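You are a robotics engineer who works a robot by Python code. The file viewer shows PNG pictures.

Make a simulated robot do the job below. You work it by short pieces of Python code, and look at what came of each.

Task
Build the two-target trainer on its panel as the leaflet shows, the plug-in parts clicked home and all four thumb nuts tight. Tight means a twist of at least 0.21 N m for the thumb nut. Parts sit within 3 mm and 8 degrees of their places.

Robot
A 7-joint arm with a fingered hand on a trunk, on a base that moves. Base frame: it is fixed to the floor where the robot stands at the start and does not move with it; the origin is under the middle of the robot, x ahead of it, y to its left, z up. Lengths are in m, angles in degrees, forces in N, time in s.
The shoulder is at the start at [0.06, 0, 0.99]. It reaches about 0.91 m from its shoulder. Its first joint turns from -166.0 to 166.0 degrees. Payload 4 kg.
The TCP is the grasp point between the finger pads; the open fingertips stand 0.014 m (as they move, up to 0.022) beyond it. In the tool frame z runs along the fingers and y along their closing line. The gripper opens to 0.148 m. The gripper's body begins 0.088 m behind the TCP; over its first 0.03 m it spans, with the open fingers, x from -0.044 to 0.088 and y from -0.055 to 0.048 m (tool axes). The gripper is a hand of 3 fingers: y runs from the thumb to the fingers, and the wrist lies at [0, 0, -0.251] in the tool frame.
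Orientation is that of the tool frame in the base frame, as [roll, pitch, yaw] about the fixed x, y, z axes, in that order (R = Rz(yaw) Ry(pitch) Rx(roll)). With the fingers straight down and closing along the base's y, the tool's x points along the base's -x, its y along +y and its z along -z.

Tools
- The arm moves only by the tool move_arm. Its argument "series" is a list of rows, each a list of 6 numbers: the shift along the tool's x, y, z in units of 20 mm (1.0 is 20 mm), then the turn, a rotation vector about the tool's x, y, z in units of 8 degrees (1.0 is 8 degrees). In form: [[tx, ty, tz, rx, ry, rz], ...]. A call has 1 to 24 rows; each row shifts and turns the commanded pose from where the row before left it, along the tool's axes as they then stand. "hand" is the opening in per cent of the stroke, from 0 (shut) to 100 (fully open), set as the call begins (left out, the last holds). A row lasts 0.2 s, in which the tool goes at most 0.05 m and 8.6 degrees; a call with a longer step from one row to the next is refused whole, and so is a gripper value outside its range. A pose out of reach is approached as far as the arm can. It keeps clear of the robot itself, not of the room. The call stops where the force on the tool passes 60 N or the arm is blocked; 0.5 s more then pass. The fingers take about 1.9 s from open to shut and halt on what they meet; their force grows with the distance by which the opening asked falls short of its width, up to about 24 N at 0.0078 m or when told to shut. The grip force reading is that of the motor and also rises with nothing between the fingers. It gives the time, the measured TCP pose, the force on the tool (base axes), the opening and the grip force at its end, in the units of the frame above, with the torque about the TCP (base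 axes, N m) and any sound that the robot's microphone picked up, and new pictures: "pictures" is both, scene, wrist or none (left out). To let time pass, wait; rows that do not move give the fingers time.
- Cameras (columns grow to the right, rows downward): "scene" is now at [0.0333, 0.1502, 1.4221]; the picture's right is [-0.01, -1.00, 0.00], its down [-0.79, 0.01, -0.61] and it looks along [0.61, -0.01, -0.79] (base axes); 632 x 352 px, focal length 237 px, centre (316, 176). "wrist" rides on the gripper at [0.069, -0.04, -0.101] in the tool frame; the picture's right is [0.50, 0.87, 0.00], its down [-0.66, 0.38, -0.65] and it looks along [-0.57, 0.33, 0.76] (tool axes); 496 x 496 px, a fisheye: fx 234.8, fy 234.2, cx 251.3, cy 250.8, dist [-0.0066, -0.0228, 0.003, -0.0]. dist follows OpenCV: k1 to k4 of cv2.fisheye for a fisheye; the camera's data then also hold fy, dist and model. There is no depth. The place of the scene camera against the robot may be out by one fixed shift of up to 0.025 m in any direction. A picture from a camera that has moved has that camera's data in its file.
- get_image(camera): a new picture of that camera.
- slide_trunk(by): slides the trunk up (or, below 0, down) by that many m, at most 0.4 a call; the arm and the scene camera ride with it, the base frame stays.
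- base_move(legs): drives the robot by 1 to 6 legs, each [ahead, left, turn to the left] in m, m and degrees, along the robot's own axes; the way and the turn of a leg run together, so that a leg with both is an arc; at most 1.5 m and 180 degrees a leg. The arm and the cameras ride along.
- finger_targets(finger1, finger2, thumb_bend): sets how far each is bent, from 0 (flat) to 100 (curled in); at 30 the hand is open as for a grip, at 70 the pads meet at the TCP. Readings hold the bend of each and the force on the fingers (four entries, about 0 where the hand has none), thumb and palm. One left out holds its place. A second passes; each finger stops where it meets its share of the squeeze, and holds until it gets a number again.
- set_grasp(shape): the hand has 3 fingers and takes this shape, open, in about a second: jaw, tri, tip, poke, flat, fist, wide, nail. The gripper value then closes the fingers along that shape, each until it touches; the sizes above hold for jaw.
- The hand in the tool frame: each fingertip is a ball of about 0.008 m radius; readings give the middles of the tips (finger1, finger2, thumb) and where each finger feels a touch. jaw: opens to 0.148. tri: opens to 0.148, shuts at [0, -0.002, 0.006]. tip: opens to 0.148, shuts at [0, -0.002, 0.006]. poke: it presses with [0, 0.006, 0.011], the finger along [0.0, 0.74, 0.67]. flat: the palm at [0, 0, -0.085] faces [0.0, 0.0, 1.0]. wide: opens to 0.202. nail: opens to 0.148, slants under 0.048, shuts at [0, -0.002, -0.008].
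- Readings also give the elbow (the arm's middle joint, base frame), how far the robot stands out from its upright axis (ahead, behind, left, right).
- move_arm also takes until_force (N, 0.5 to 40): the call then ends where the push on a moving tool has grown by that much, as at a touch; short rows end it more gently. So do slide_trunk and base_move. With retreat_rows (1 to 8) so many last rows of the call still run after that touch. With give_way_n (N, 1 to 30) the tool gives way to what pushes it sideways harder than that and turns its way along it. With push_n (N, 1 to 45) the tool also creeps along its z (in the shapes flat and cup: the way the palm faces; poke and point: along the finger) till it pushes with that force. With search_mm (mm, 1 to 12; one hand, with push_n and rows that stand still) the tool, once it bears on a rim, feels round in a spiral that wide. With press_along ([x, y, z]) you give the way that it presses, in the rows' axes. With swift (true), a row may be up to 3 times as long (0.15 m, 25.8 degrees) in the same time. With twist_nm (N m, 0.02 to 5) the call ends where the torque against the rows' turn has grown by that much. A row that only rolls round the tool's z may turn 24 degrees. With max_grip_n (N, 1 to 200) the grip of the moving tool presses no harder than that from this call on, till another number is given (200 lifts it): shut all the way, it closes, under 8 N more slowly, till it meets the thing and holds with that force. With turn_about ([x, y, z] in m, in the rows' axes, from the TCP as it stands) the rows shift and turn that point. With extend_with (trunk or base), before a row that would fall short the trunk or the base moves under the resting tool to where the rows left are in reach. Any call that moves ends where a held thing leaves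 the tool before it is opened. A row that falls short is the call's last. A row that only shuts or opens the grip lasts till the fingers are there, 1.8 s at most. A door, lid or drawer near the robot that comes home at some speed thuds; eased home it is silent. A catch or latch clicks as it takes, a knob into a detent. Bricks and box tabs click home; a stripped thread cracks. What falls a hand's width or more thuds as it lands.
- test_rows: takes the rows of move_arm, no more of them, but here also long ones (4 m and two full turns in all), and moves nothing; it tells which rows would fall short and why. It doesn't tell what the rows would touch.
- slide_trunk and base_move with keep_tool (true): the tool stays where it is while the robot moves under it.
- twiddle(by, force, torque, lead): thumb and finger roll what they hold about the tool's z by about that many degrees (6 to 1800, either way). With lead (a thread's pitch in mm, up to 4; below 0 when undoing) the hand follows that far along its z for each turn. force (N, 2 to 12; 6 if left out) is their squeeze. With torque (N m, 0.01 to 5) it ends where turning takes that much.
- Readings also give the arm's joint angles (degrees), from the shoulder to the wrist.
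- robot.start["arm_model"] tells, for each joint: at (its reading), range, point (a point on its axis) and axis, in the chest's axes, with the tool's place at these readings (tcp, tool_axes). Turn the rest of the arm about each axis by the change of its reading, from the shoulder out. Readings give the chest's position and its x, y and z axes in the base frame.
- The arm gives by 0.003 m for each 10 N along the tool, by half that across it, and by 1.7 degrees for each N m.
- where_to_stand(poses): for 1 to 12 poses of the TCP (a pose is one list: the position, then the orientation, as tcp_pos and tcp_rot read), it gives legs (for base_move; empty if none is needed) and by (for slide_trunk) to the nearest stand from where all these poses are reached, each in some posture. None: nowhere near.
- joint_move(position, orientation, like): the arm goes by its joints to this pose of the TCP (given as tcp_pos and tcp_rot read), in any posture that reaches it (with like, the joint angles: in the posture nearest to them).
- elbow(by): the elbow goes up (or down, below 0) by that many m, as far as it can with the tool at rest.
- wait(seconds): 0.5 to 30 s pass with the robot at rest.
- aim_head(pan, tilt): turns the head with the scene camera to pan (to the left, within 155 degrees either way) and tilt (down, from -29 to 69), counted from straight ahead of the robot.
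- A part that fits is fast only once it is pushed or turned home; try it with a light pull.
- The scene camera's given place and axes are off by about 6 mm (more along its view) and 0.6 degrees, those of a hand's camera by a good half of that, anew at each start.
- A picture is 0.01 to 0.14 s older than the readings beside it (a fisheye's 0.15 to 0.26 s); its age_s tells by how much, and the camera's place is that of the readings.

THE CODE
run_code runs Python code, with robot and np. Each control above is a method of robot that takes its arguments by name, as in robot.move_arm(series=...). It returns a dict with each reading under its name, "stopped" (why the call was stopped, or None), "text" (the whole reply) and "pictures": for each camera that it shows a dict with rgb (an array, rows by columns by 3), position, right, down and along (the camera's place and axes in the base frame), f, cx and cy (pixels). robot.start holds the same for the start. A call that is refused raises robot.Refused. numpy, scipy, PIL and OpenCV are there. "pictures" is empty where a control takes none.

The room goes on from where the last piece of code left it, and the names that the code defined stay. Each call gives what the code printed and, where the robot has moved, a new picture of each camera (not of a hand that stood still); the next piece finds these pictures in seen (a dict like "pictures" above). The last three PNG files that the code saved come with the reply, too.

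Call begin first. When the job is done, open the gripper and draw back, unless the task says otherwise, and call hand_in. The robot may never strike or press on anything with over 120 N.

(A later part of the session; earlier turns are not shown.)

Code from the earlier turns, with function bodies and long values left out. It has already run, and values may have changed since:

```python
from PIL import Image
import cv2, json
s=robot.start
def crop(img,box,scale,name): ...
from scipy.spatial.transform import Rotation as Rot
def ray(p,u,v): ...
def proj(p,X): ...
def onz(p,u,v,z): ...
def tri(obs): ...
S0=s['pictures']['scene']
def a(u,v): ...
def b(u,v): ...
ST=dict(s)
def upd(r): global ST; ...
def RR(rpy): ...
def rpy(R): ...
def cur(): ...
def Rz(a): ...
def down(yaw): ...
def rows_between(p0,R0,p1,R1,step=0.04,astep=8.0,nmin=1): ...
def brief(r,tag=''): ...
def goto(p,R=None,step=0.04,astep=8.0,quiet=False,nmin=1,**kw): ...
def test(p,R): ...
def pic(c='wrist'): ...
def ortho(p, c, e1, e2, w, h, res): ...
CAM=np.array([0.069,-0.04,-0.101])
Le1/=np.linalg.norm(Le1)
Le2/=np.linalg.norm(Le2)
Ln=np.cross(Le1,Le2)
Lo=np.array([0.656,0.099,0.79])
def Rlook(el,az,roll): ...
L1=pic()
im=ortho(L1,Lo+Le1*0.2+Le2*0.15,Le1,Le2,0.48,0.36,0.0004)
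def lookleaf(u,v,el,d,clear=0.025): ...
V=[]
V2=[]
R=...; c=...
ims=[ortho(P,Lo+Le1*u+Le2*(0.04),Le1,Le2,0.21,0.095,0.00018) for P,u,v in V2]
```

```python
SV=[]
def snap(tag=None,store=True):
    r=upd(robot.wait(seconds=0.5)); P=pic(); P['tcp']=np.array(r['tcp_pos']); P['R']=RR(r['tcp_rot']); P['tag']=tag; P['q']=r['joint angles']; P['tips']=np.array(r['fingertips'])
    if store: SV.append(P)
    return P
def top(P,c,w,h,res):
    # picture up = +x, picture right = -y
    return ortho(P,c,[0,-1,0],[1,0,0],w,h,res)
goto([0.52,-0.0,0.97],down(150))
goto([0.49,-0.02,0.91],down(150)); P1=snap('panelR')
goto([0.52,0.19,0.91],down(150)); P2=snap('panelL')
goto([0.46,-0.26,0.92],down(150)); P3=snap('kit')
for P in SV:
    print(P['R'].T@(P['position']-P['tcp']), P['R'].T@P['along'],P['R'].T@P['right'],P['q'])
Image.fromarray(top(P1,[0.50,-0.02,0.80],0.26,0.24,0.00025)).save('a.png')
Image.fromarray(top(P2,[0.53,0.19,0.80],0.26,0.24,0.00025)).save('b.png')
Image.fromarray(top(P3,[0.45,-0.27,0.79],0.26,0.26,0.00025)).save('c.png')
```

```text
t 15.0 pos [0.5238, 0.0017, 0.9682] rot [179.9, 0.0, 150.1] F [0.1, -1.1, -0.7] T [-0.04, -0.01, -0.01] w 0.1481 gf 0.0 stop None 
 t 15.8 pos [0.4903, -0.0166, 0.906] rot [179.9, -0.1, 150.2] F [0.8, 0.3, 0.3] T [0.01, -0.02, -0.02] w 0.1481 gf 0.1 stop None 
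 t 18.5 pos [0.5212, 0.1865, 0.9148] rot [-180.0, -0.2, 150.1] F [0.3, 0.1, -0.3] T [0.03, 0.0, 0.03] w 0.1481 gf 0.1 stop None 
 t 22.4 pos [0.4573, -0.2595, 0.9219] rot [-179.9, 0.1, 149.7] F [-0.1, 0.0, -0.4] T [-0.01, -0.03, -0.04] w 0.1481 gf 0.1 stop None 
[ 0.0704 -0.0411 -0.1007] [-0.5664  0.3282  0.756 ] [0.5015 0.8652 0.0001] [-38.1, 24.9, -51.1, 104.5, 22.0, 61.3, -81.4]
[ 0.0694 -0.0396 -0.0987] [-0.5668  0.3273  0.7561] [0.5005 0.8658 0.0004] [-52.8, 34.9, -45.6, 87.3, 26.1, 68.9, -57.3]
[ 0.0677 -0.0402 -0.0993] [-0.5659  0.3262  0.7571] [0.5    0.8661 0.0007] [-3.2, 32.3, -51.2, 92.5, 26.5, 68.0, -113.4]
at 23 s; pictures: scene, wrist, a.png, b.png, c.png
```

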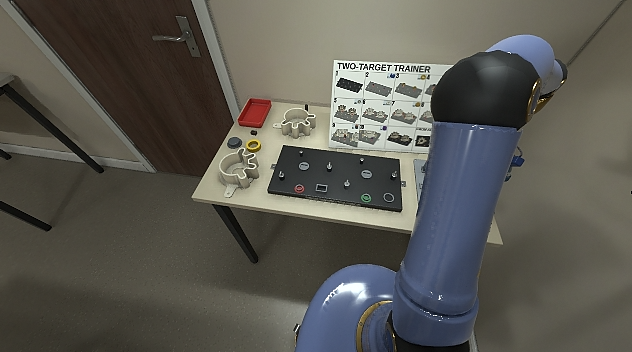

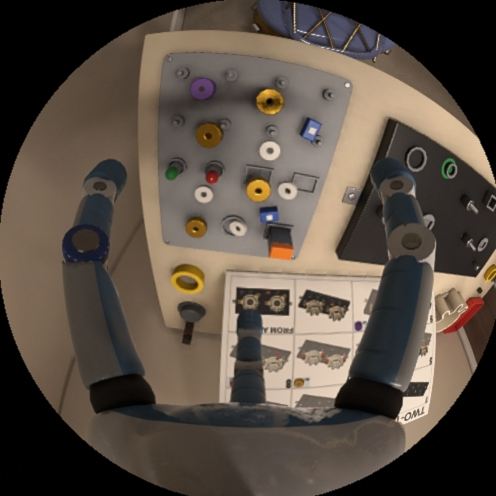

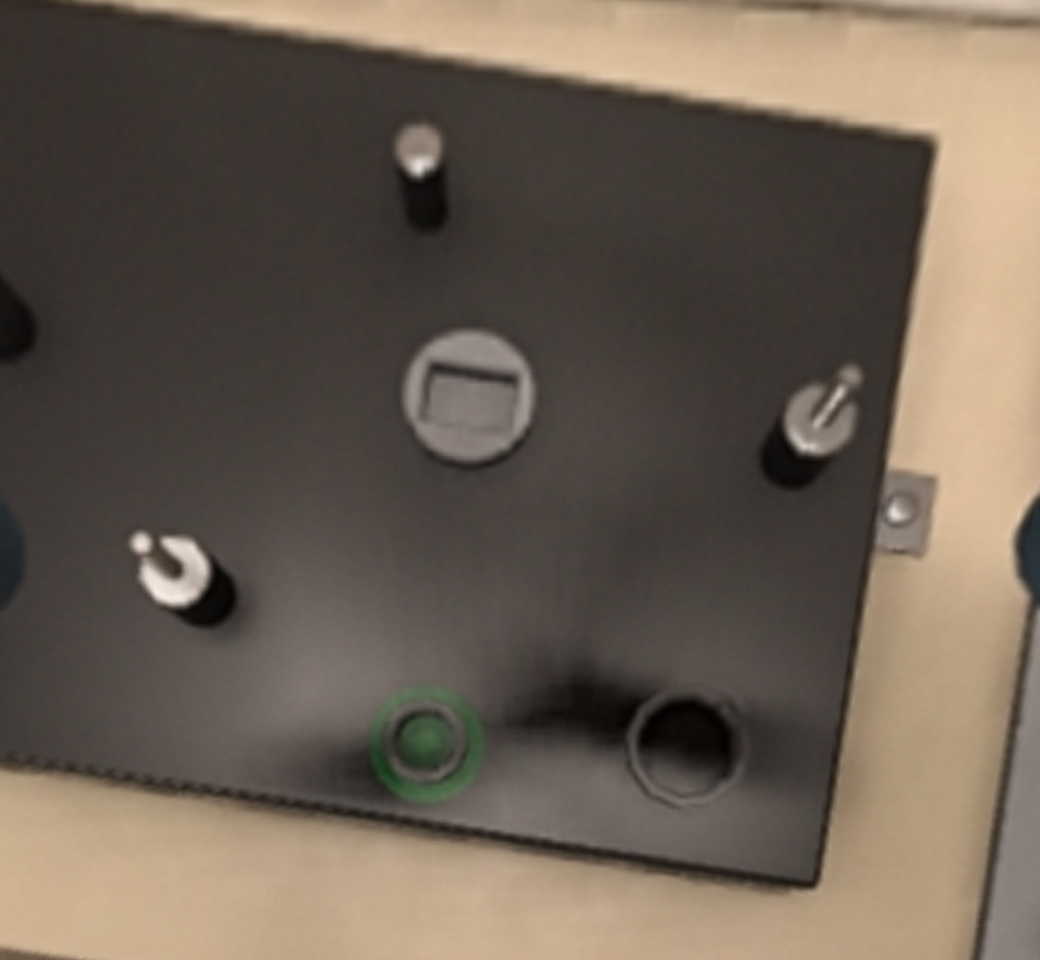

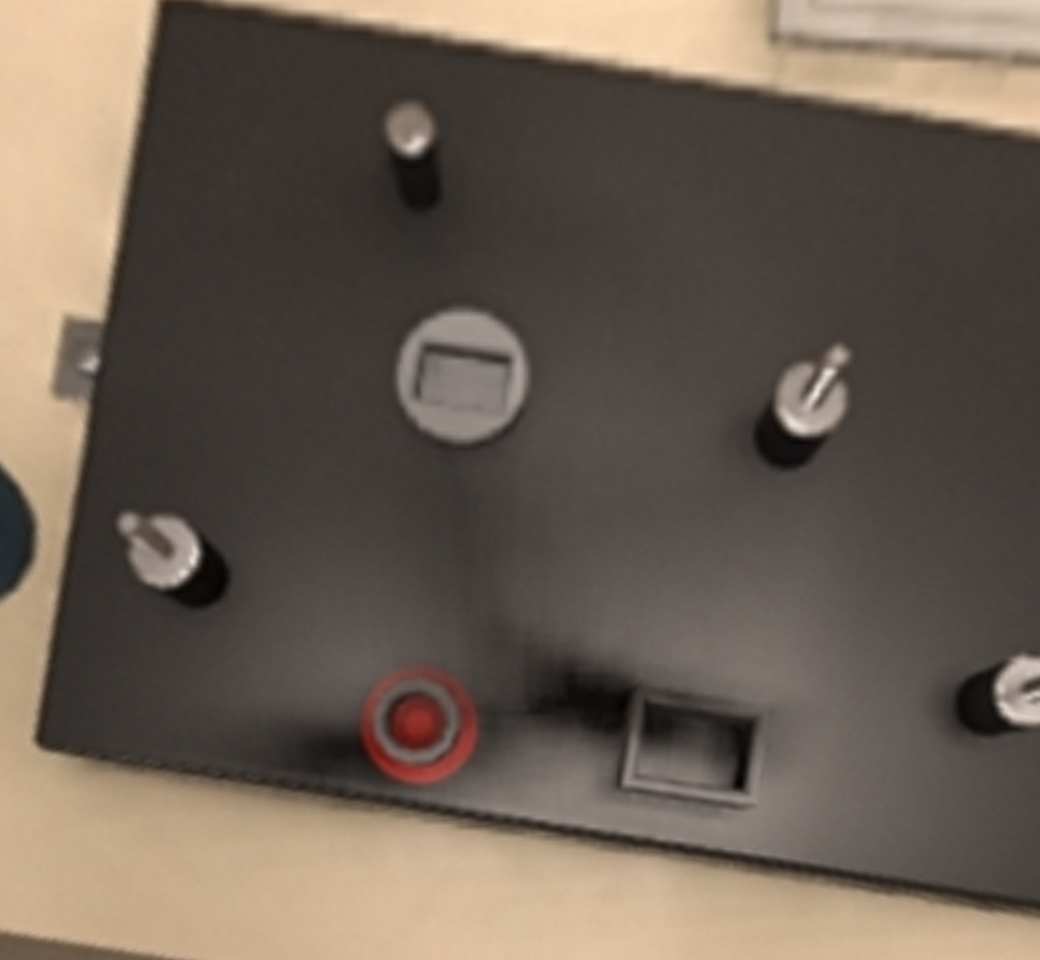

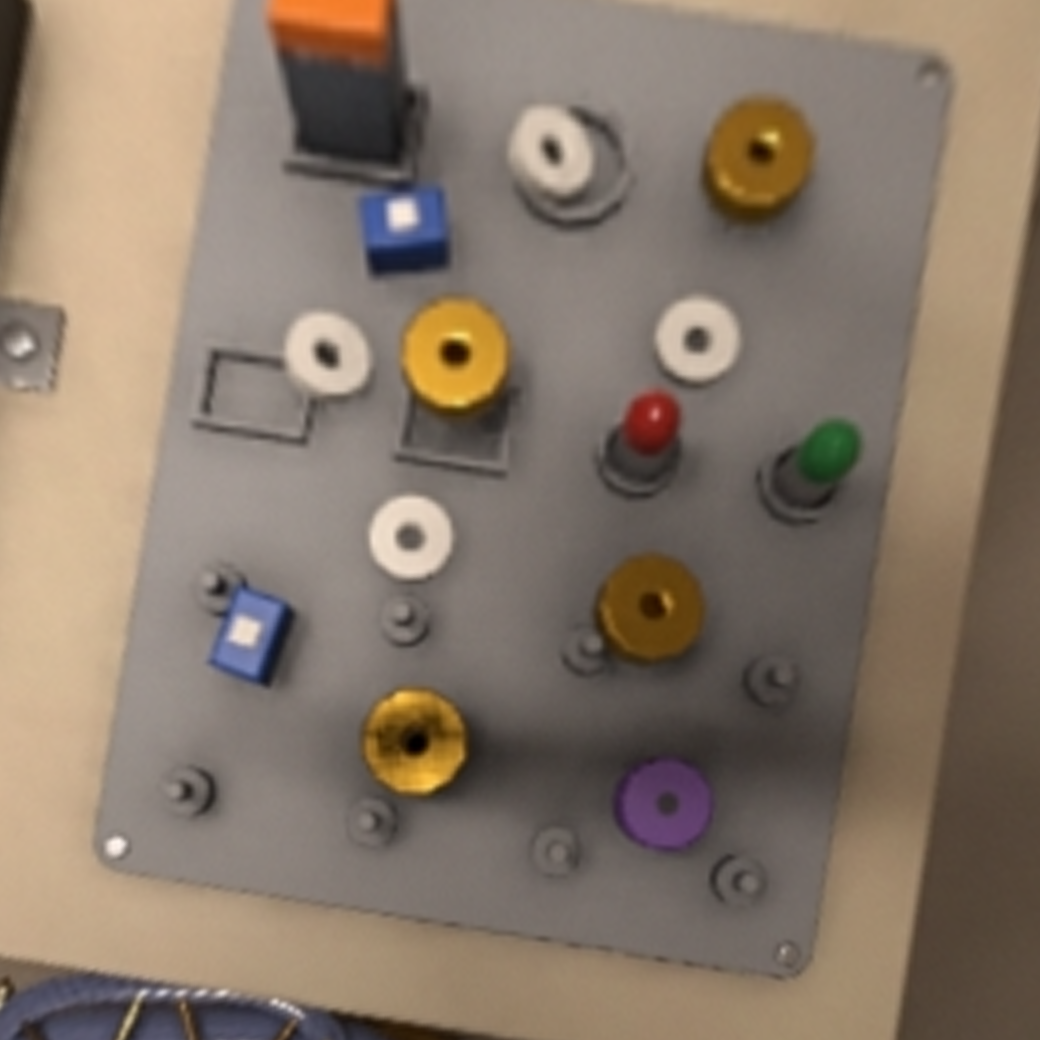

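```python
for i,row in enumerate([[0,0,-.1,0,0,0]]*5+[[0,0,.1,0,0,0]]*5):
    r=upd(robot.move_arm(series=[row],pictures='wrist')); P=r['pictures']['wrist']
    P2_=pic()
    print(r['t'],r['tcp_pos'],r['tcp_rot'],P['position'],P2_['position'],P['along'],r['chest position'])
print(r['text'])
```

```text
23.4 [0.4571, -0.2608, 0.9235] [-179.9, 0.1, 149.7] [ 0.3777 -0.2588  1.0233] [ 0.3777 -0.2588  1.0233] [ 0.6536 -0.0052 -0.7568] [0.0003, 0.0004, 0.9904]
23.9 [0.4572, -0.2589, 0.9259] [-179.9, 0.1, 149.7] [ 0.3775 -0.2574  1.0252] [ 0.3775 -0.2574  1.0252] [ 0.6548 -0.0047 -0.7557] [0.0003, 0.0004, 0.9904]
24.5 [0.4563, -0.2596, 0.9275] [-179.9, 0.1, 149.7] [ 0.3767 -0.2575  1.0255] [ 0.3767 -0.2575  1.0255] [ 0.6542 -0.0068 -0.7563] [0.0004, 0.0005, 0.9904]
25.1 [0.4566, -0.2604, 0.9296] [-179.9, 0.1, 149.7] [ 0.3776 -0.2574  1.0293] [ 0.3776 -0.2574  1.0293] [ 0.6543 -0.0061 -0.7563] [0.0004, 0.0004, 0.9904]
25.6 [0.457, -0.2584, 0.9306] [-179.9, 0.1, 149.7] [ 0.3768 -0.2578  1.0304] [ 0.3768 -0.2578  1.0304] [ 0.6536 -0.0062 -0.7568] [0.0004, 0.0004, 0.9904]
25.9 [0.4581, -0.2589, 0.9313] [-179.9, 0.1, 149.7] [ 0.3774 -0.257   1.0297] [ 0.3774 -0.257   1.0297] [ 0.6537 -0.0055 -0.7567] [0.0004, 0.0004, 0.9904]
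26.5 [0.4564, -0.2593, 0.9267] [-179.9, 0.1, 149.7] [ 0.3771 -0.2586  1.0262] [ 0.3771 -0.2586  1.0262] [ 0.6543 -0.0049 -0.7562] [0.0005, 0.0004, 0.9904]
27.2 [0.4569, -0.2601, 0.9256] [-179.9, 0.1, 149.7] [ 0.3767 -0.2577  1.0259] [ 0.3767 -0.2577  1.0259] [ 0.6539 -0.006  -0.7566] [0.0004, 0.0004, 0.9904]
27.8 [0.4569, -0.2591, 0.9227] [-179.9, 0.1, 149.7] [ 0.3776 -0.2584  1.0227] [ 0.3776 -0.2584  1.0227] [ 0.6544 -0.0066 -0.7562] [0.0004, 0.0004, 0.9904]
28.3 [0.4571, -0.2609, 0.9214] [-179.9, 0.1, 149.7] [ 0.3772 -0.2579  1.0222] [ 0.3772 -0.2579  1.0222] [ 0.654  -0.0066 -0.7565] [0.0005, 0.0004, 0.9904]
t: 28.3
tcp_pos: [0.4571, -0.2609, 0.9214]
tcp_rot: [-179.9, 0.1, 149.7]
force: [-0.9, -0.2, -0.2]
torque: [-0.01, 0.01, -0.02]
width: 0.1481
gripper_force: 0.1
shape: jaw
bend: [30.0, 30.0, 30.0]
finger forces: [0.1, 0.1, 0.0, 0.1, 0.0, 0.2]
fingertips: [[0.071, 0.0415, 0.0056], [-0.0704, 0.0406, 0.0056], [0.0006, -0.0819, 0.0055]]
joint angles: [-3.2, 31.9, -50.9, 92.9, 26.1, 67.8, -113.2]
elbow: [0.2613, -0.0136, 1.2652]
joints allow a turn about the tool's z of: [310.0, -70.0]
trunk travel left (down, up): [-0.425, 0.165]
robot x, y, heading: [0.0001, -0.002, -0.2]
stands out: [0.548, 0.285, 0.329, 0.342]
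chest position: [0.0005, 0.0004, 0.9904]
chest axes: [[1.0, 0.0, -0.0002], [0.0, 1.0, 0.0], [0.0002, 0.0, 1.0]]
head pan, tilt: [-0.5, 52.6]
at 28 s; pictures: scene, wrist
```

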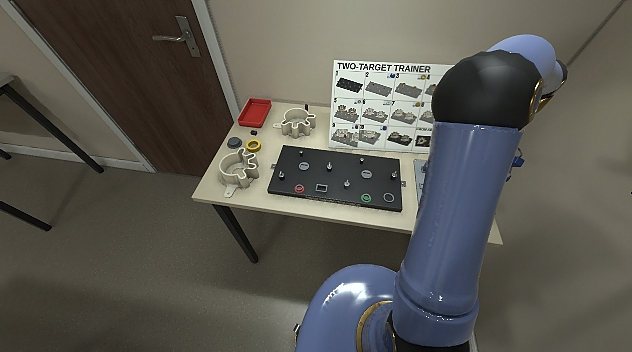

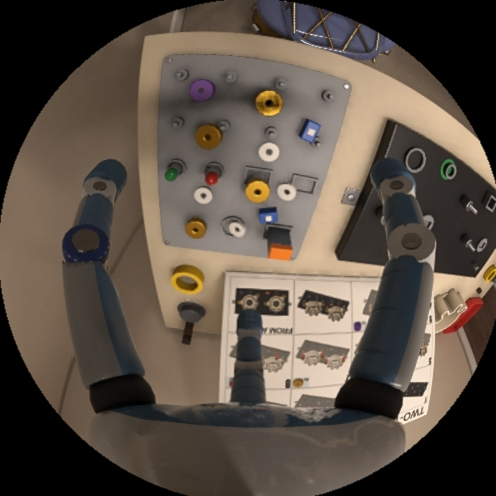

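```python
print('right wall floor',onz(S0,457,262,0),onz(S0,464,283,0), 'back wall floor',onz(S0,100,152,0),onz(S0,190,172,0))
AM=s['arm_model']
def FK(r):
    q=np.array(r['joint angles'])-np.array(AM['at'])
    T=np.eye(4)
    for i in range(7):
        ax=np.array(AM['axis'][i]); ax/=np.linalg.norm(ax); pt=np.array(AM['point'][i])
        Ri=Rot.from_rotvec(ax*np.radians(q[i])).as_matrix(); Ti=np.eye(4); Ti[:3,:3]=Ri; Ti[:3,3]=pt-Ri@pt
        T=T@Ti
    p=T[:3,:3]@np.array(AM['tcp'])+T[:3,3]; R=T[:3,:3]@np.array(AM['tool_axes']).T
    C=np.array(r['chest axes']).T
    return C@p+np.array(r['chest position']),C@R
def snap(tag=None,store=True,w=0.5):
    r=upd(robot.wait(seconds=w)); P=pic(); P['tcp']=np.array(r['tcp_pos']); P['R']=RR(r['tcp_rot']); P['tag']=tag; P['q']=r['joint angles']; P['tips']=np.array(r['fingertips'])
    P['r']={k:v for k,v in r.items() if k not in('pictures','text')}
    if store: SV.append(P)
    return P
SV=[]
def viewfrom(T,yaw,z,off=0.04):
    # camera 'off' short of the target, looking towards it
    R=down(yaw); c=R@CAM; h=c[:2]/np.linalg.norm(c[:2])
    xy=np.array(T[:2])+h*off-c[:2]
    return np.array([xy[0],xy[1],z]),R
for T,yaw,z,off in [((0.45,-0.27),150,0.88,0.05),((0.45,-0.27),195,0.88,0.06),((0.45,-0.27),105,0.88,0.06),((0.45,-0.27),60,0.88,0.06),((0.45,-0.27),15,0.89,0.05),((0.45,-0.27),-30,0.89,0.04),((0.44,-0.26),-75,0.92,0.04)]:
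    p,R=viewfrom(T,yaw,z,off)
    t=test(p,R)
    if 'every row' not in t: print(yaw,t); continue
    goto(p,R,quiet=True); P=snap('kit')
    f,Rf=FK(ST)
    print(yaw,p,P['tcp'],'fk-tcp',(f-P['tcp'])*1000,np.degrees(Rot.from_matrix(Rf@P['R'].T).as_rotvec()),'cam',P['R'].T@(P['position']-f),ST['elbow'],ST['stands out'])
Image.fromarray(np.vstack([np.hstack([P['rgb'] for P in SV[:3]]),np.hstack([P['rgb'] for P in SV[3:6]])])).save('a.png')
```

```text
right wall floor [ 0.4752 -0.687   0.    ] [ 0.3591 -0.6833  0.    ] back wall floor [1.3845 1.9072 0.    ] [1.1689 1.1047 0.    ]
150 [ 0.4798 -0.2699  0.88  ] [ 0.4795 -0.2706  0.8804] fk-tcp [0.0677 1.6518 0.4172] [-0.0542  0.0179  0.0309] cam [ 0.0704 -0.0391 -0.1001] [0.2875, -0.0272, 1.2396] [0.57, 0.285, 0.329, 0.352]
195 [ 0.4639 -0.256   0.88  ] [ 0.4629 -0.2545  0.8785] fk-tcp [0.519  0.1367 1.9104] [-0.1076 -0.0468 -0.0775] cam [ 0.0691 -0.0384 -0.0997] [0.2597, -0.0373, 1.2626] [0.533, 0.285, 0.329, 0.345]
105 [ 0.464  -0.2839  0.88  ] [ 0.465  -0.284   0.8807] fk-tcp [0.049  1.4744 0.7764] [ 0.1409  0.1051 -0.1343] cam [ 0.0695 -0.0404 -0.0987] [0.301, -0.0164, 1.2285] [0.535, 0.285, 0.329, 0.353]
60 [ 0.45   -0.2898  0.88  ] [ 0.4492 -0.2892  0.8797] fk-tcp [0.6599 0.2759 1.1797] [-0.0794 -0.0287  0.0419] cam [ 0.0686 -0.0401 -0.0987] [0.3145, -0.0017, 1.207] [0.532, 0.285, 0.329, 0.38]
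15 [ 0.429  -0.2911  0.89  ] [ 0.4295 -0.2899  0.8894] fk-tcp [ 0.1152 -0.1735  1.0359] [ 0.0442 -0.0762  0.1901] cam [ 0.0679 -0.0393 -0.1005] [0.3286, 0.0121, 1.1961] [0.519, 0.285, 0.329, 0.361]
-30 [ 0.4102 -0.2701  0.89  ] [ 0.4124 -0.271   0.8905] fk-tcp [-1.0737 -0.1272  0.1313] [0.0956 0.0838 0.0249] cam [ 0.0693 -0.0391 -0.0991] [0.3368, 0.0447, 1.1786] [0.519, 0.285, 0.329, 0.354]
-75 [ 0.4118 -0.2319  0.92  ] [ 0.4101 -0.2319  0.9198] fk-tcp [-0.2346  0.2357  0.4905] [ 0.105  -0.0205 -0.0963] cam [ 0.0689 -0.0394 -0.1005] [0.3404, 0.0846, 1.1611] [0.5, 0.285, 0.329, 0.322]
at 43 s; pictures: scene, wrist, a.png
```

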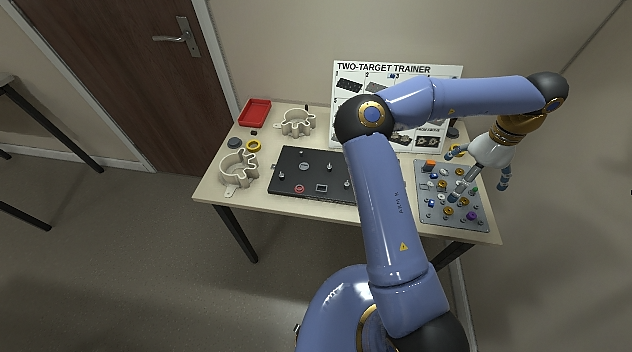

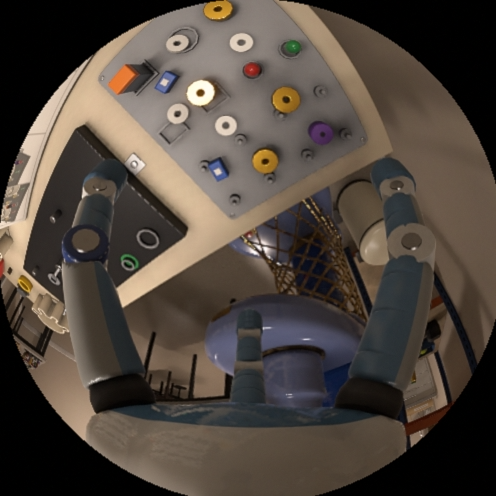

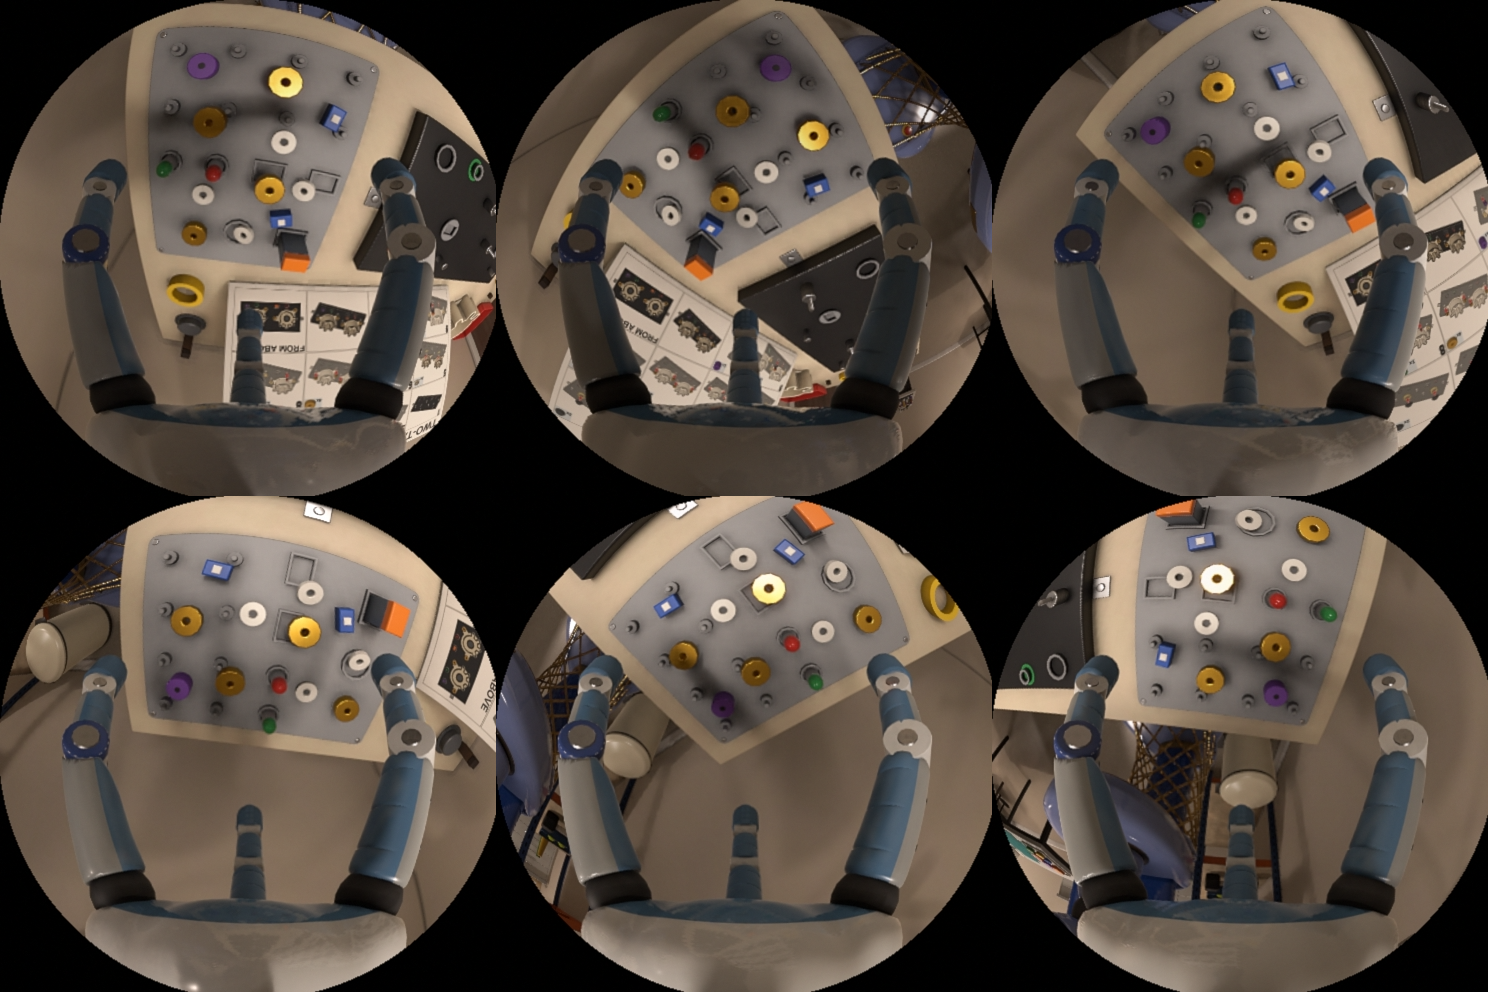

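```python
from scipy.optimize import least_squares
from scipy import ndimage as ndi
FKOFF=np.array([0,-0.0004,-0.0007])
def pose_est(r):
    f,Rf=FK(r); f=f+FKOFF
    p=0.7*f+0.3*np.array(r['tcp_pos'])
    R1=RR(r['tcp_rot']); d=Rot.from_matrix(Rf@R1.T).as_rotvec()
    return p,Rot.from_rotvec(d*0.4).as_matrix()@R1
# nominal camera axes in tool frame
RC0=Rot.from_matrix([P['R'].T@np.stack([P['right'],P['down'],P['along']],1) for P in SV]).mean().as_matrix()
TC0=np.mean([pose_est(P['r'])[1].T@(P['position']-pose_est(P['r'])[0]) for P in SV],0)
print(RC0,TC0)
CAL=dict(t=TC0.copy(),R=RC0.copy())
def camof(P,p=None,R=None,cal=None):
    cal=cal or CAL
    if p is None: p,R=P.get('pose') or pose_est(P['r'])
    Q=dict(P); Rc=R@cal['R']; Q['position']=p+R@cal['t']; Q['right'],Q['down'],Q['along']=Rc.T
    return Q
def facing(Q,X,w,res):
    # patch perpendicular to the line of sight
    d=np.array(X)-Q['position']; d/=np.linalg.norm(d)
    up=np.array([1.,0,0]) if d[2]<-0.97 else np.array([0,0,1.])
    e1=np.cross(d,up); e1/=np.linalg.norm(e1); e2=np.cross(e1,d)
    return ortho(Q,X,e1,e2,w,w,res),e1,e2
def score(im,kind):
    f=im.astype(float)+1; r,g,b=f[...,0],f[...,1],f[...,2]
    if kind=='white': return np.minimum(np.minimum(r,g),b*1.1)-2*np.maximum(0,r-b-25)
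    if kind=='brass': return (r+g-2*b)/(r+g+b+30)
    if kind=='blue': return (b-r)/(r+g+b+30)
    if kind=='purple': return (b+r-2*g)/(r+g+b+30)
def blob(Q,X,kind,w=0.04,res=0.0002):
    im,e1,e2=facing(Q,X,w,res); sc=score(im,kind); n=sc.shape[0]
    if (im.sum(2)<12).mean()>0.02: return None
    yy,xx=np.mgrid[:n,:n]; rr=np.hypot(xx-n/2,yy-n/2)*res
    hi=np.percentile(sc[rr<0.01],70); lo=np.median(sc[rr>0.016])
    m=sc>(hi+lo)/2
    lab,k=ndi.label(m)
    if k==0: return None
    cnt=[((lab==i+1)&(rr<0.012)).sum() for i in range(k)]; m=lab==(np.argmax(cnt)+1)
    c=cv2.convexHull(np.argwhere(m)[:,::-1].astype(np.int32)); M=cv2.moments(c)
    cx,cy=M['m10']/M['m00'],M['m01']/M['m00']
    Xp=np.array(X)+e1*(cx-n/2+.5)*res-e2*(cy-n/2+.5)*res
    vis=im.copy(); cv2.polylines(vis,[c],True,(255,0,0),1)
    return proj(Q,Xp),vis
LM=dict(wA=([0.495,-0.3145,0.787],'white'),wB=([0.4458,-0.2428,0.787],'white'),wC=([0.4918,-0.222,0.79],'white'),wD=([0.5425,-0.2778,0.79],'white'),
 n1=([0.540,-0.33,0.79],'brass'),n2=([0.4918,-0.254,0.79],'brass'),n3=([0.429,-0.303,0.79],'brass'),n4=([0.3948,-0.2438,0.79],'brass'),
 knob=([0.379,-0.306,0.79],'purple'),b1=([0.523,-0.241,0.79],'blue'),b2=([0.4213,-0.202,0.79],'blue'))
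def BA(views,obs,X0,fixcal=False,sp=0.0004,sr=0.06):
    names=list(X0); nv=len(views); base=[pose_est(P['r']) for P in views]
    def unpack(x):
        cal=dict(t=TC0+x[:3],R=Rot.from_rotvec(x[3:6]).as_matrix()@RC0) if not fixcal else CAL
        ps=[(base[i][0]+x[6+6*i:9+6*i],Rot.from_rotvec(x[9+6*i:12+6*i]).as_matrix()@base[i][1]) for i in range(nv)]
        Xs={n:np.array(X0[n])+x[6+6*nv+3*j:9+6*nv+3*j] for j,n in enumerate(names)}
        return cal,ps,Xs
    def f(x):
        cal,ps,Xs=unpack(x); Qs=[camof(views[i],*ps[i],cal) for i in range(nv)]
        e=[(proj(Qs[i],Xs[n])-uv)/0.3 for i,n,uv in obs]
        pr=x[6:6+6*nv].reshape(nv,6)/np.array([sp]*3+[np.radians(sr)]*3)
        return np.concatenate([np.concatenate(e),pr.ravel(),x[:3]/0.003,x[3:6]/np.radians(0.4),x[6+6*nv:]/0.05])
    sol=least_squares(f,np.zeros(6+6*nv+3*len(names)),loss='soft_l1',x_scale=0.001)
    cal,ps,Xs=unpack(sol.x); e=sol.fun[:2*len(obs)]*0.3
    cov=np.linalg.pinv(sol.jac.T@sol.jac)
    print('rms px',np.sqrt(np.mean(e**2)),'med',np.median(abs(e)),'cal',sol.x[:3]*1000,np.degrees(sol.x[3:6]),'sd',np.sqrt(np.diag(cov))[:3]*1000)
    return cal,ps,Xs
X={n:np.array(v[0]) for n,v in LM.items()}
for it in range(3):
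    obs=[];rowsim=[]
    for i,P in enumerate(SV):
        Q=camof(P); ri=[]
        for n in LM:
            o=blob(Q,X[n],LM[n][1])
            if o is None: ri.append(np.zeros((200,200,3),np.uint8)); continue
            obs.append((i,n,o[0])); ri.append(o[1])
        rowsim.append(np.hstack(ri))
    CAL,ps,X=BA(SV,obs,X)
    for P,q in zip(SV,ps): P['pose']=q
for n in X: print(n,X[n])
Image.fromarray(np.vstack(rowsim)).resize((1540,980)).save('a.png')
```

```text
[[ 0.4997 -0.6551 -0.5666]
 [ 0.8662  0.3785  0.3264]
 [ 0.0006 -0.6539  0.7566]] [ 0.0692 -0.0393 -0.1004]
rms px 0.24554675146754495 med 0.09396182543122222 cal [ 1.2398  1.3171 -0.5026] [-0.1086 -0.4323  0.0333] sd [0.818  0.672  2.9967]
rms px 0.22547256935446458 med 0.0932294113010812 cal [ 1.7809  1.4223 -0.1804] [-0.0739 -0.5289  0.0479] sd [0.8173 0.6638 2.9426]
rms px 0.21585660330839954 med 0.08783539512394611 cal [ 1.7981  1.4138 -0.1442] [-0.0744 -0.5287  0.0489] sd [0.8169 0.6639 2.9398]
wA [ 0.5053 -0.3163  0.7755]
wB [ 0.4521 -0.2395  0.7748]
wC [ 0.4997 -0.2176  0.778 ]
wD [ 0.5536 -0.2773  0.7786]
n1 [ 0.5493 -0.3308  0.7802]
n2 [ 0.4942 -0.2519  0.7863]
n3 [ 0.4309 -0.302   0.7821]
n4 [ 0.3964 -0.2413  0.7813]
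knob [ 0.3802 -0.306   0.7797]
b1 [ 0.5319 -0.2382  0.7795]
b2 [ 0.4248 -0.1982  0.78  ]
at 43 s; pictures: a.png
```

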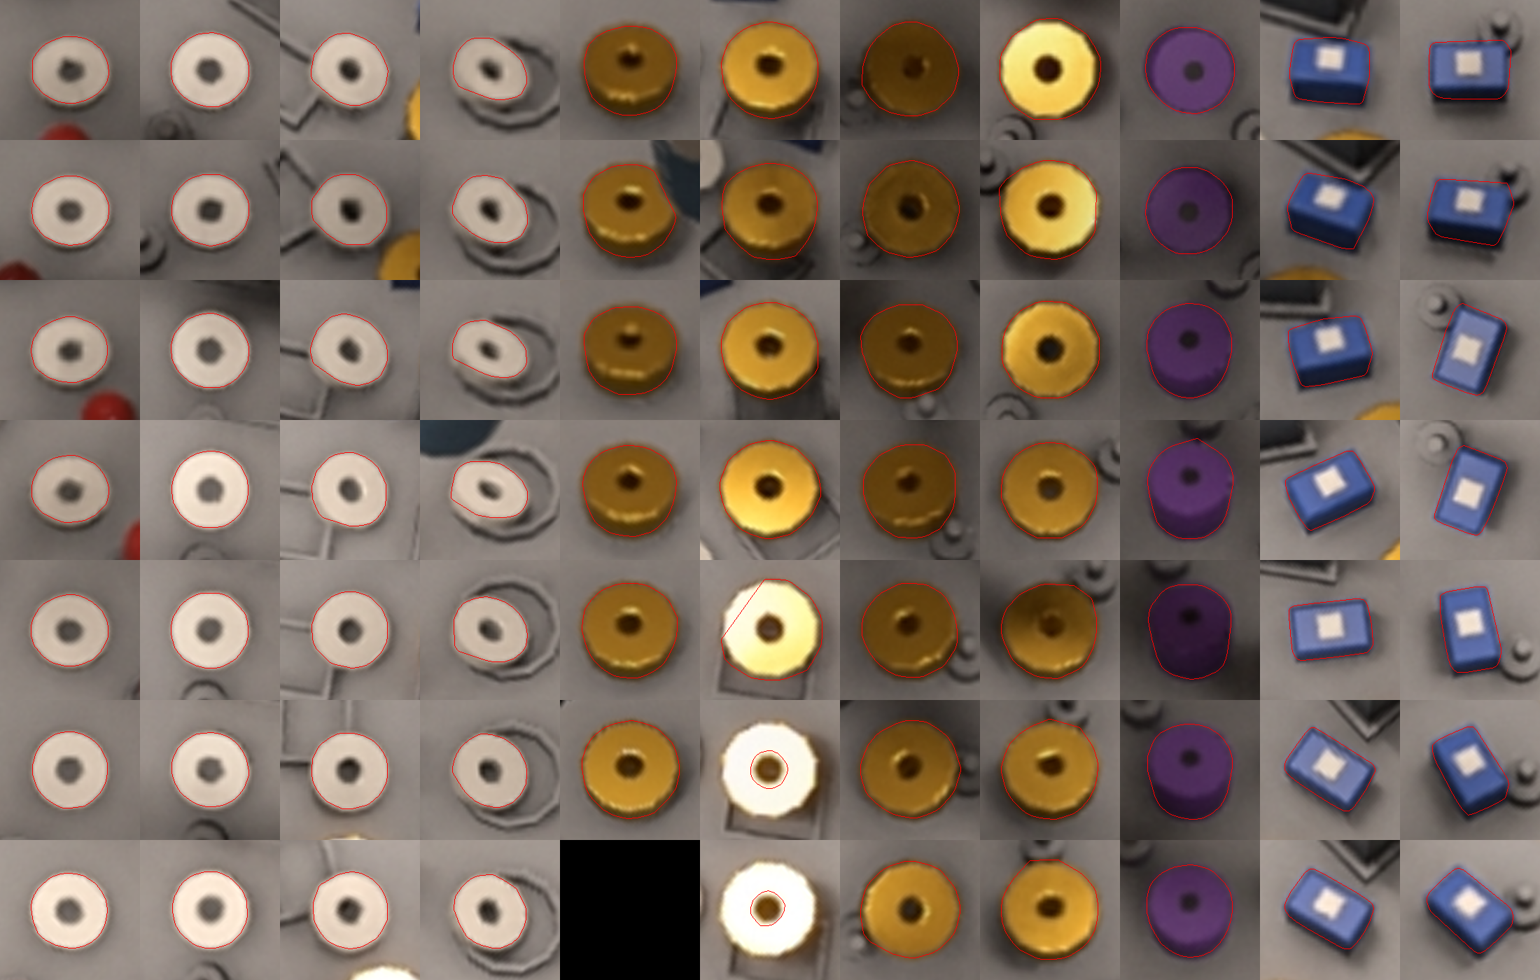

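```python
def goto(p,R=None,step=0.04,astep=8.0,quiet=False,nmin=1,**kw):
    p0,R0=pose_est(ST)
    if R is None: R=R0
    rows=rows_between(p0,R0,np.array(p,float),R,step,astep,nmin)
    while rows:
        r=upd(robot.move_arm(series=rows[:24],**kw)); rows=rows[24:]
        if r['stopped']: break
    if not quiet or r['stopped']: brief(r)
    return r
def cur(): return pose_est(ST)
def aimview(T,R,d,up=20):
    al=R@CAL['R'][:,2]; dn=R@CAL['R'][:,1]
    dirv=al*np.cos(np.radians(up))-dn*np.sin(np.radians(up))
    p=np.array(T)-dirv*d-R@CAL['t']
    zm=min((p+R@np.array(f))[2] for f in ST['fingertips'])-0.008
    return p,R,zm
def tilt(yaw,t):
    # tool down with x azimuth yaw, then tilted by t so that the camera looks flatter
    R=down(yaw); ax=R@RC0[:,0]
    return Rot.from_rotvec(-ax*np.radians(t)).as_matrix()@R
T=[0.46,-0.26,0.78]
plan=[(down(-30),0.36),(down(30),0.36),(tilt(60,30),0.22),(tilt(60,-20),0.24),(down(105),0.36),(tilt(120,30),0.22),(tilt(170,30),0.22),(down(150),0.36)]
for R,d in plan:
    p,R,zm=aimview(T,R,d)
    t=test(p,R)
    print(p,zm,(R@RC0)[:,2],t[:60])
```

```text
[ 0.5105 -0.2589  1.0148] 1.0012257416246493 [-0.6539  0.0007 -0.7566] every row is in reach
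fingertips at the last pose, as now be
[ 0.4843 -0.2157  1.0148] 1.0012257416246493 [-0.3275 -0.566  -0.7566] every row is in reach
fingertips at the last pose, as now be
[ 0.4583 -0.2081  0.8706] 0.8371457060277249 [-0.0005 -0.9446 -0.3283] every row is in reach
fingertips at the last pose, as now be
[ 0.4583 -0.2956  0.898 ] 0.8569216988695243 [-0.0007 -0.3557 -0.9346] every row is in reach
fingertips at the last pose, as now be
[ 0.4235 -0.2251  1.0148] 1.0012257416246493 [ 0.4619 -0.4629 -0.7566] would fall short: row 6, 7, 8, 9 (row 6: joint 6, 7 at its e
[ 0.4142 -0.2356  0.8706] 0.8371457060277249 [ 0.8178 -0.4727 -0.3283] would fall short: row 7, 8, 9 (row 7: joint 7 at its end (1 
[ 0.4119 -0.2794  0.8706] 0.8371457060277249 [ 0.8878  0.3226 -0.3283] every row is in reach
fingertips at the last pose, as now be
[ 0.4095 -0.2611  1.0148] 1.0012257416246493 [ 0.6539 -0.0007 -0.7566] would fall short: row 6, 7 (row 6: joint 6, 7 at its end (1
at 43 s; pictures: scene, wrist
```

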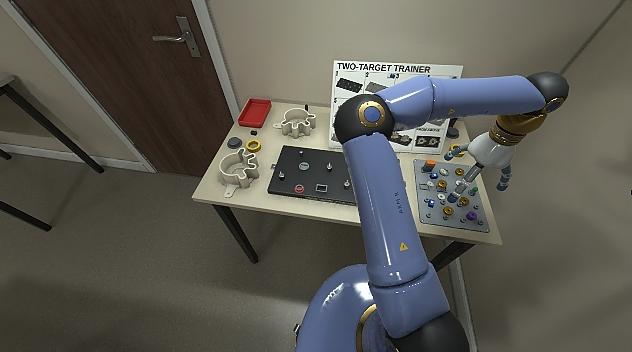

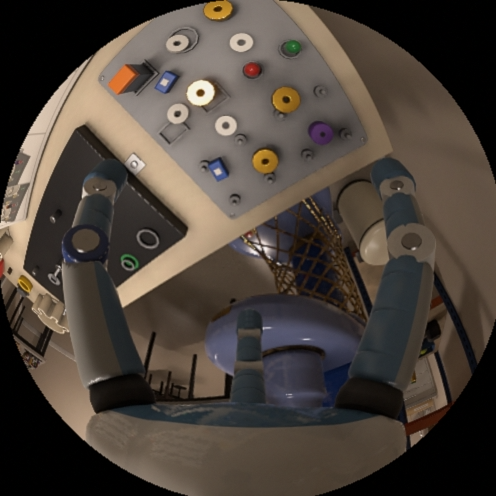

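```python
plan=[(down(-30),0.36),(down(30),0.36),(tilt(60,28),0.245),(tilt(60,-20),0.245),(down(105),0.36),(tilt(120,28),0.245),(tilt(170,28),0.245),(down(150),0.36)]
n0=len(SV)
for R,d in plan:
    p,R,zm=aimview(T,R,d)
    t=test(p,R)
    if 'every row' not in t or zm<0.85: print('skip',zm,t[:100]); continue
    goto(p,R,quiet=True); P=snap('kit')
def collect(views,X,LM,skip=()):
    obs=[]
    for i,P in enumerate(views):
        Q=camof(P)
        for n in LM:
            if (i,n) in skip: continue
            o=blob(Q,X[n],LM[n][1])
            if o is not None and np.linalg.norm(o[0]-proj(Q,X[n]))<3: obs.append((i,n,o[0]))
    return obs
for it in range(2):
    obs=collect(SV,X,LM,skip=[(4,'n2'),(5,'n2'),(6,'n2')])
    CAL,ps,X=BA(SV,obs,X)
    for P,q in zip(SV,ps): P['pose']=q
for n in X: print(n,X[n])
ims=[facing(camof(P),T,0.26,0.00035)[0] for P in SV[n0:] if abs(P['R'][2,2])<0.9]
print(len(ims))
for im,n in zip(ims,'abc'): Image.fromarray(im[100:-100]).resize((1114,813),Image.LANCZOS).save(n+'.png')
```

```text
rms px 0.21139734917178712 med 0.09069949328657856 cal [1.7803 1.1655 5.7719] [-0.0874 -0.5707 -0.0827] sd [0.4606 0.4307 1.2027]
rms px 0.22706734697639336 med 0.10082283029579742 cal [1.6722 1.0567 5.7578] [-0.1362 -0.5256  0.0172] sd [0.4464 0.4175 1.1489]
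wA [ 0.505  -0.3164  0.7698]
wB [ 0.452  -0.2397  0.7692]
wC [ 0.4994 -0.2178  0.7725]
wD [ 0.5533 -0.2773  0.7732]
n1 [ 0.5491 -0.331   0.7741]
n2 [ 0.4941 -0.2522  0.7791]
n3 [ 0.4306 -0.3022  0.7755]
n4 [ 0.3962 -0.2415  0.7749]
knob [ 0.3801 -0.306   0.7739]
b1 [ 0.5318 -0.2383  0.7735]
b2 [ 0.4245 -0.1983  0.7735]
3
at 61 s; pictures: scene, wrist, a.png, b.png, c.png
```

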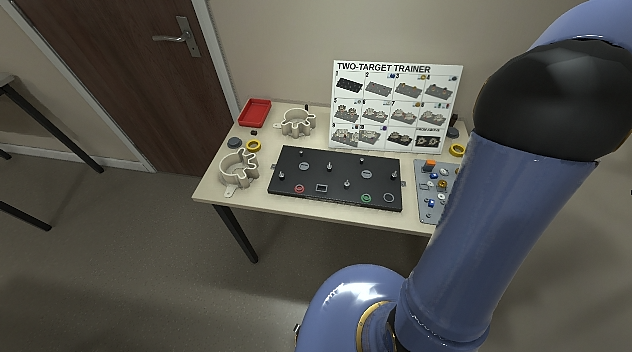

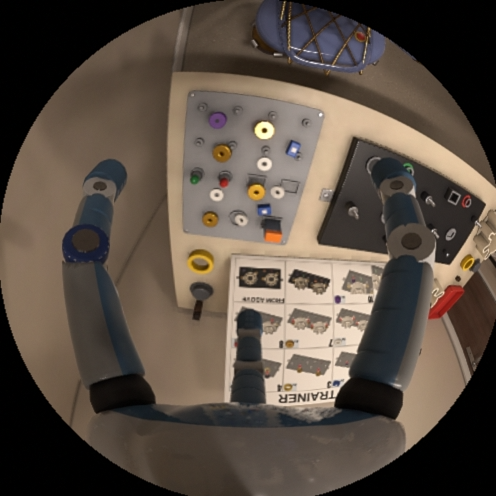

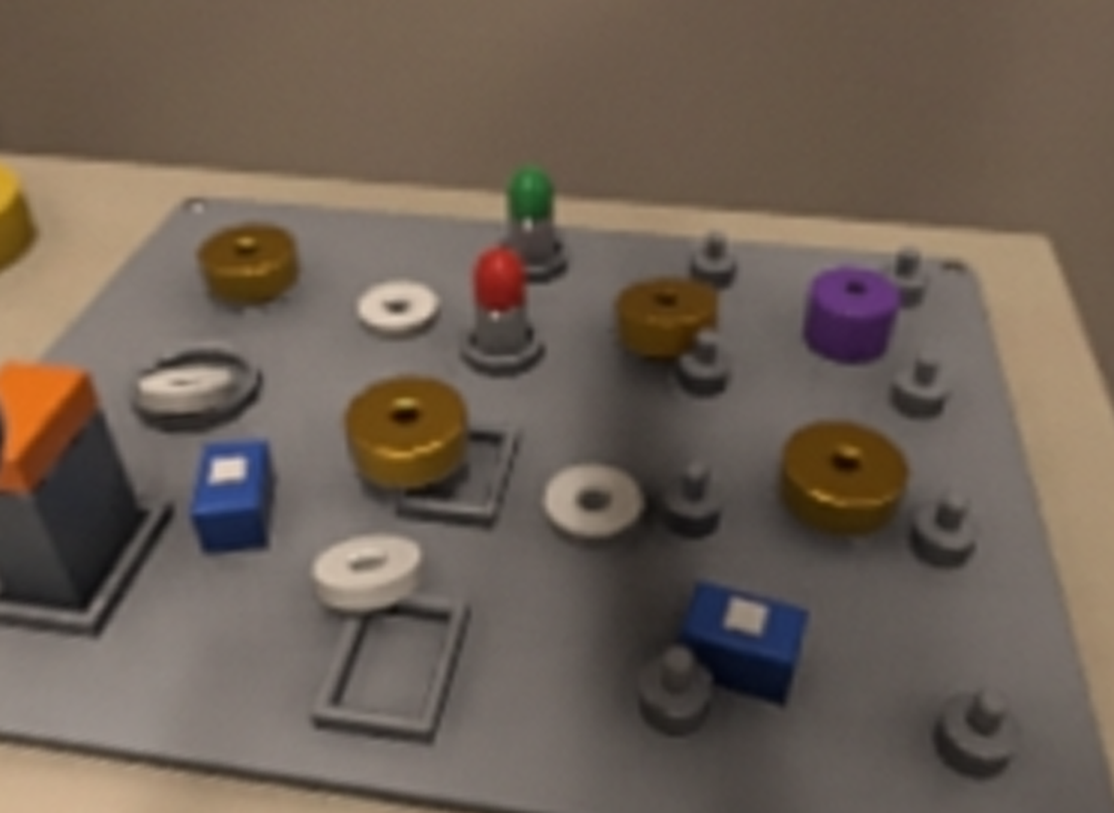

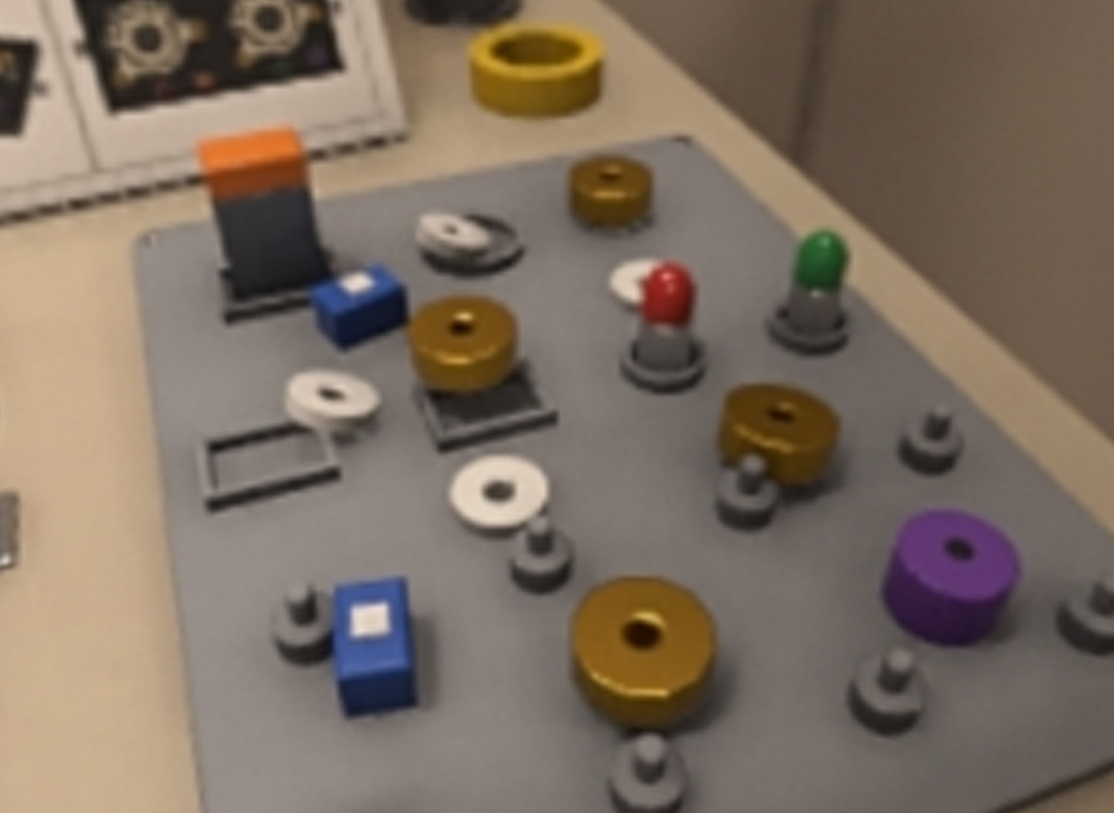

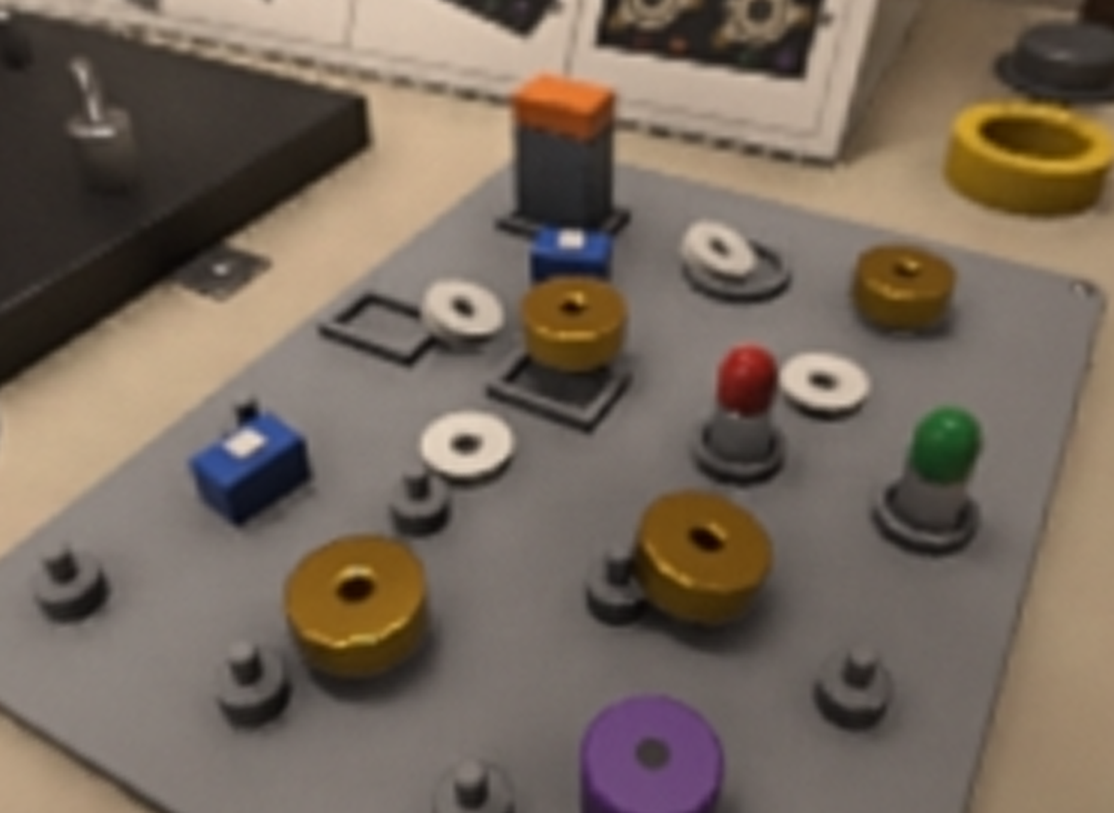

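```python
KV=SV; SV=[]
def go_snap(p,R,tag):
    t=test(p,R)
    if 'every row' not in t: print('skip',tag,t[:200]); return None
    goto(p,R,quiet=True); return snap(tag)
go_snap([0.56,-0.36,0.91],down(150),'right1')
go_snap([0.54,-0.40,0.91],down(180),'right2')
go_snap([0.50,-0.20,0.93],down(150),'mid')
go_snap([0.50,-0.03,0.885],down(150),'pR1')
go_snap([0.48,-0.03,0.885],down(95),'pR2')
go_snap([0.50,0.09,0.885],down(150),'pM')
go_snap([0.53,0.19,0.885],down(150),'pL1')
go_snap([0.51,0.19,0.885],down(200),'pL2')
print(robot.where_to_stand(poses=[[0.55,0.38,0.92,180,0,150],[0.74,0.25,0.92,180,0,150],[0.66,0.42,0.92,180,0,150]])['text'])
Image.fromarray(top(camof(SV[0]),[0.66,-0.36,0.775],0.2,0.26,0.00025)).save('a.png')
for n,uv in dict(h1=(238,165),h2=(298,117),ring=(253,145),cap=(234,142),blk=(254,133),tray=(255,112),pin=(306,108),tBL=(247,99),tFL=(192,197)).items(): print(n,onz(S0,*uv,0.78))
```

```text
legs: [[0.225, 0.075, 0.0]]
by: 0.1
h1 [0.5763 0.4214 0.78  ]
h2 [0.8387 0.2193 0.78  ]
ring [0.675  0.3835 0.78  ]
cap [0.6917 0.4588 0.78  ]
blk [0.7415 0.3898 0.78  ]
tray [0.8737 0.4054 0.78  ]
pin [0.8996 0.1866 0.78  ]
tBL [0.9677 0.4555 0.78  ]
tFL [0.4439 0.5427 0.78  ]
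at 77 s; pictures: scene, wrist, a.png
```

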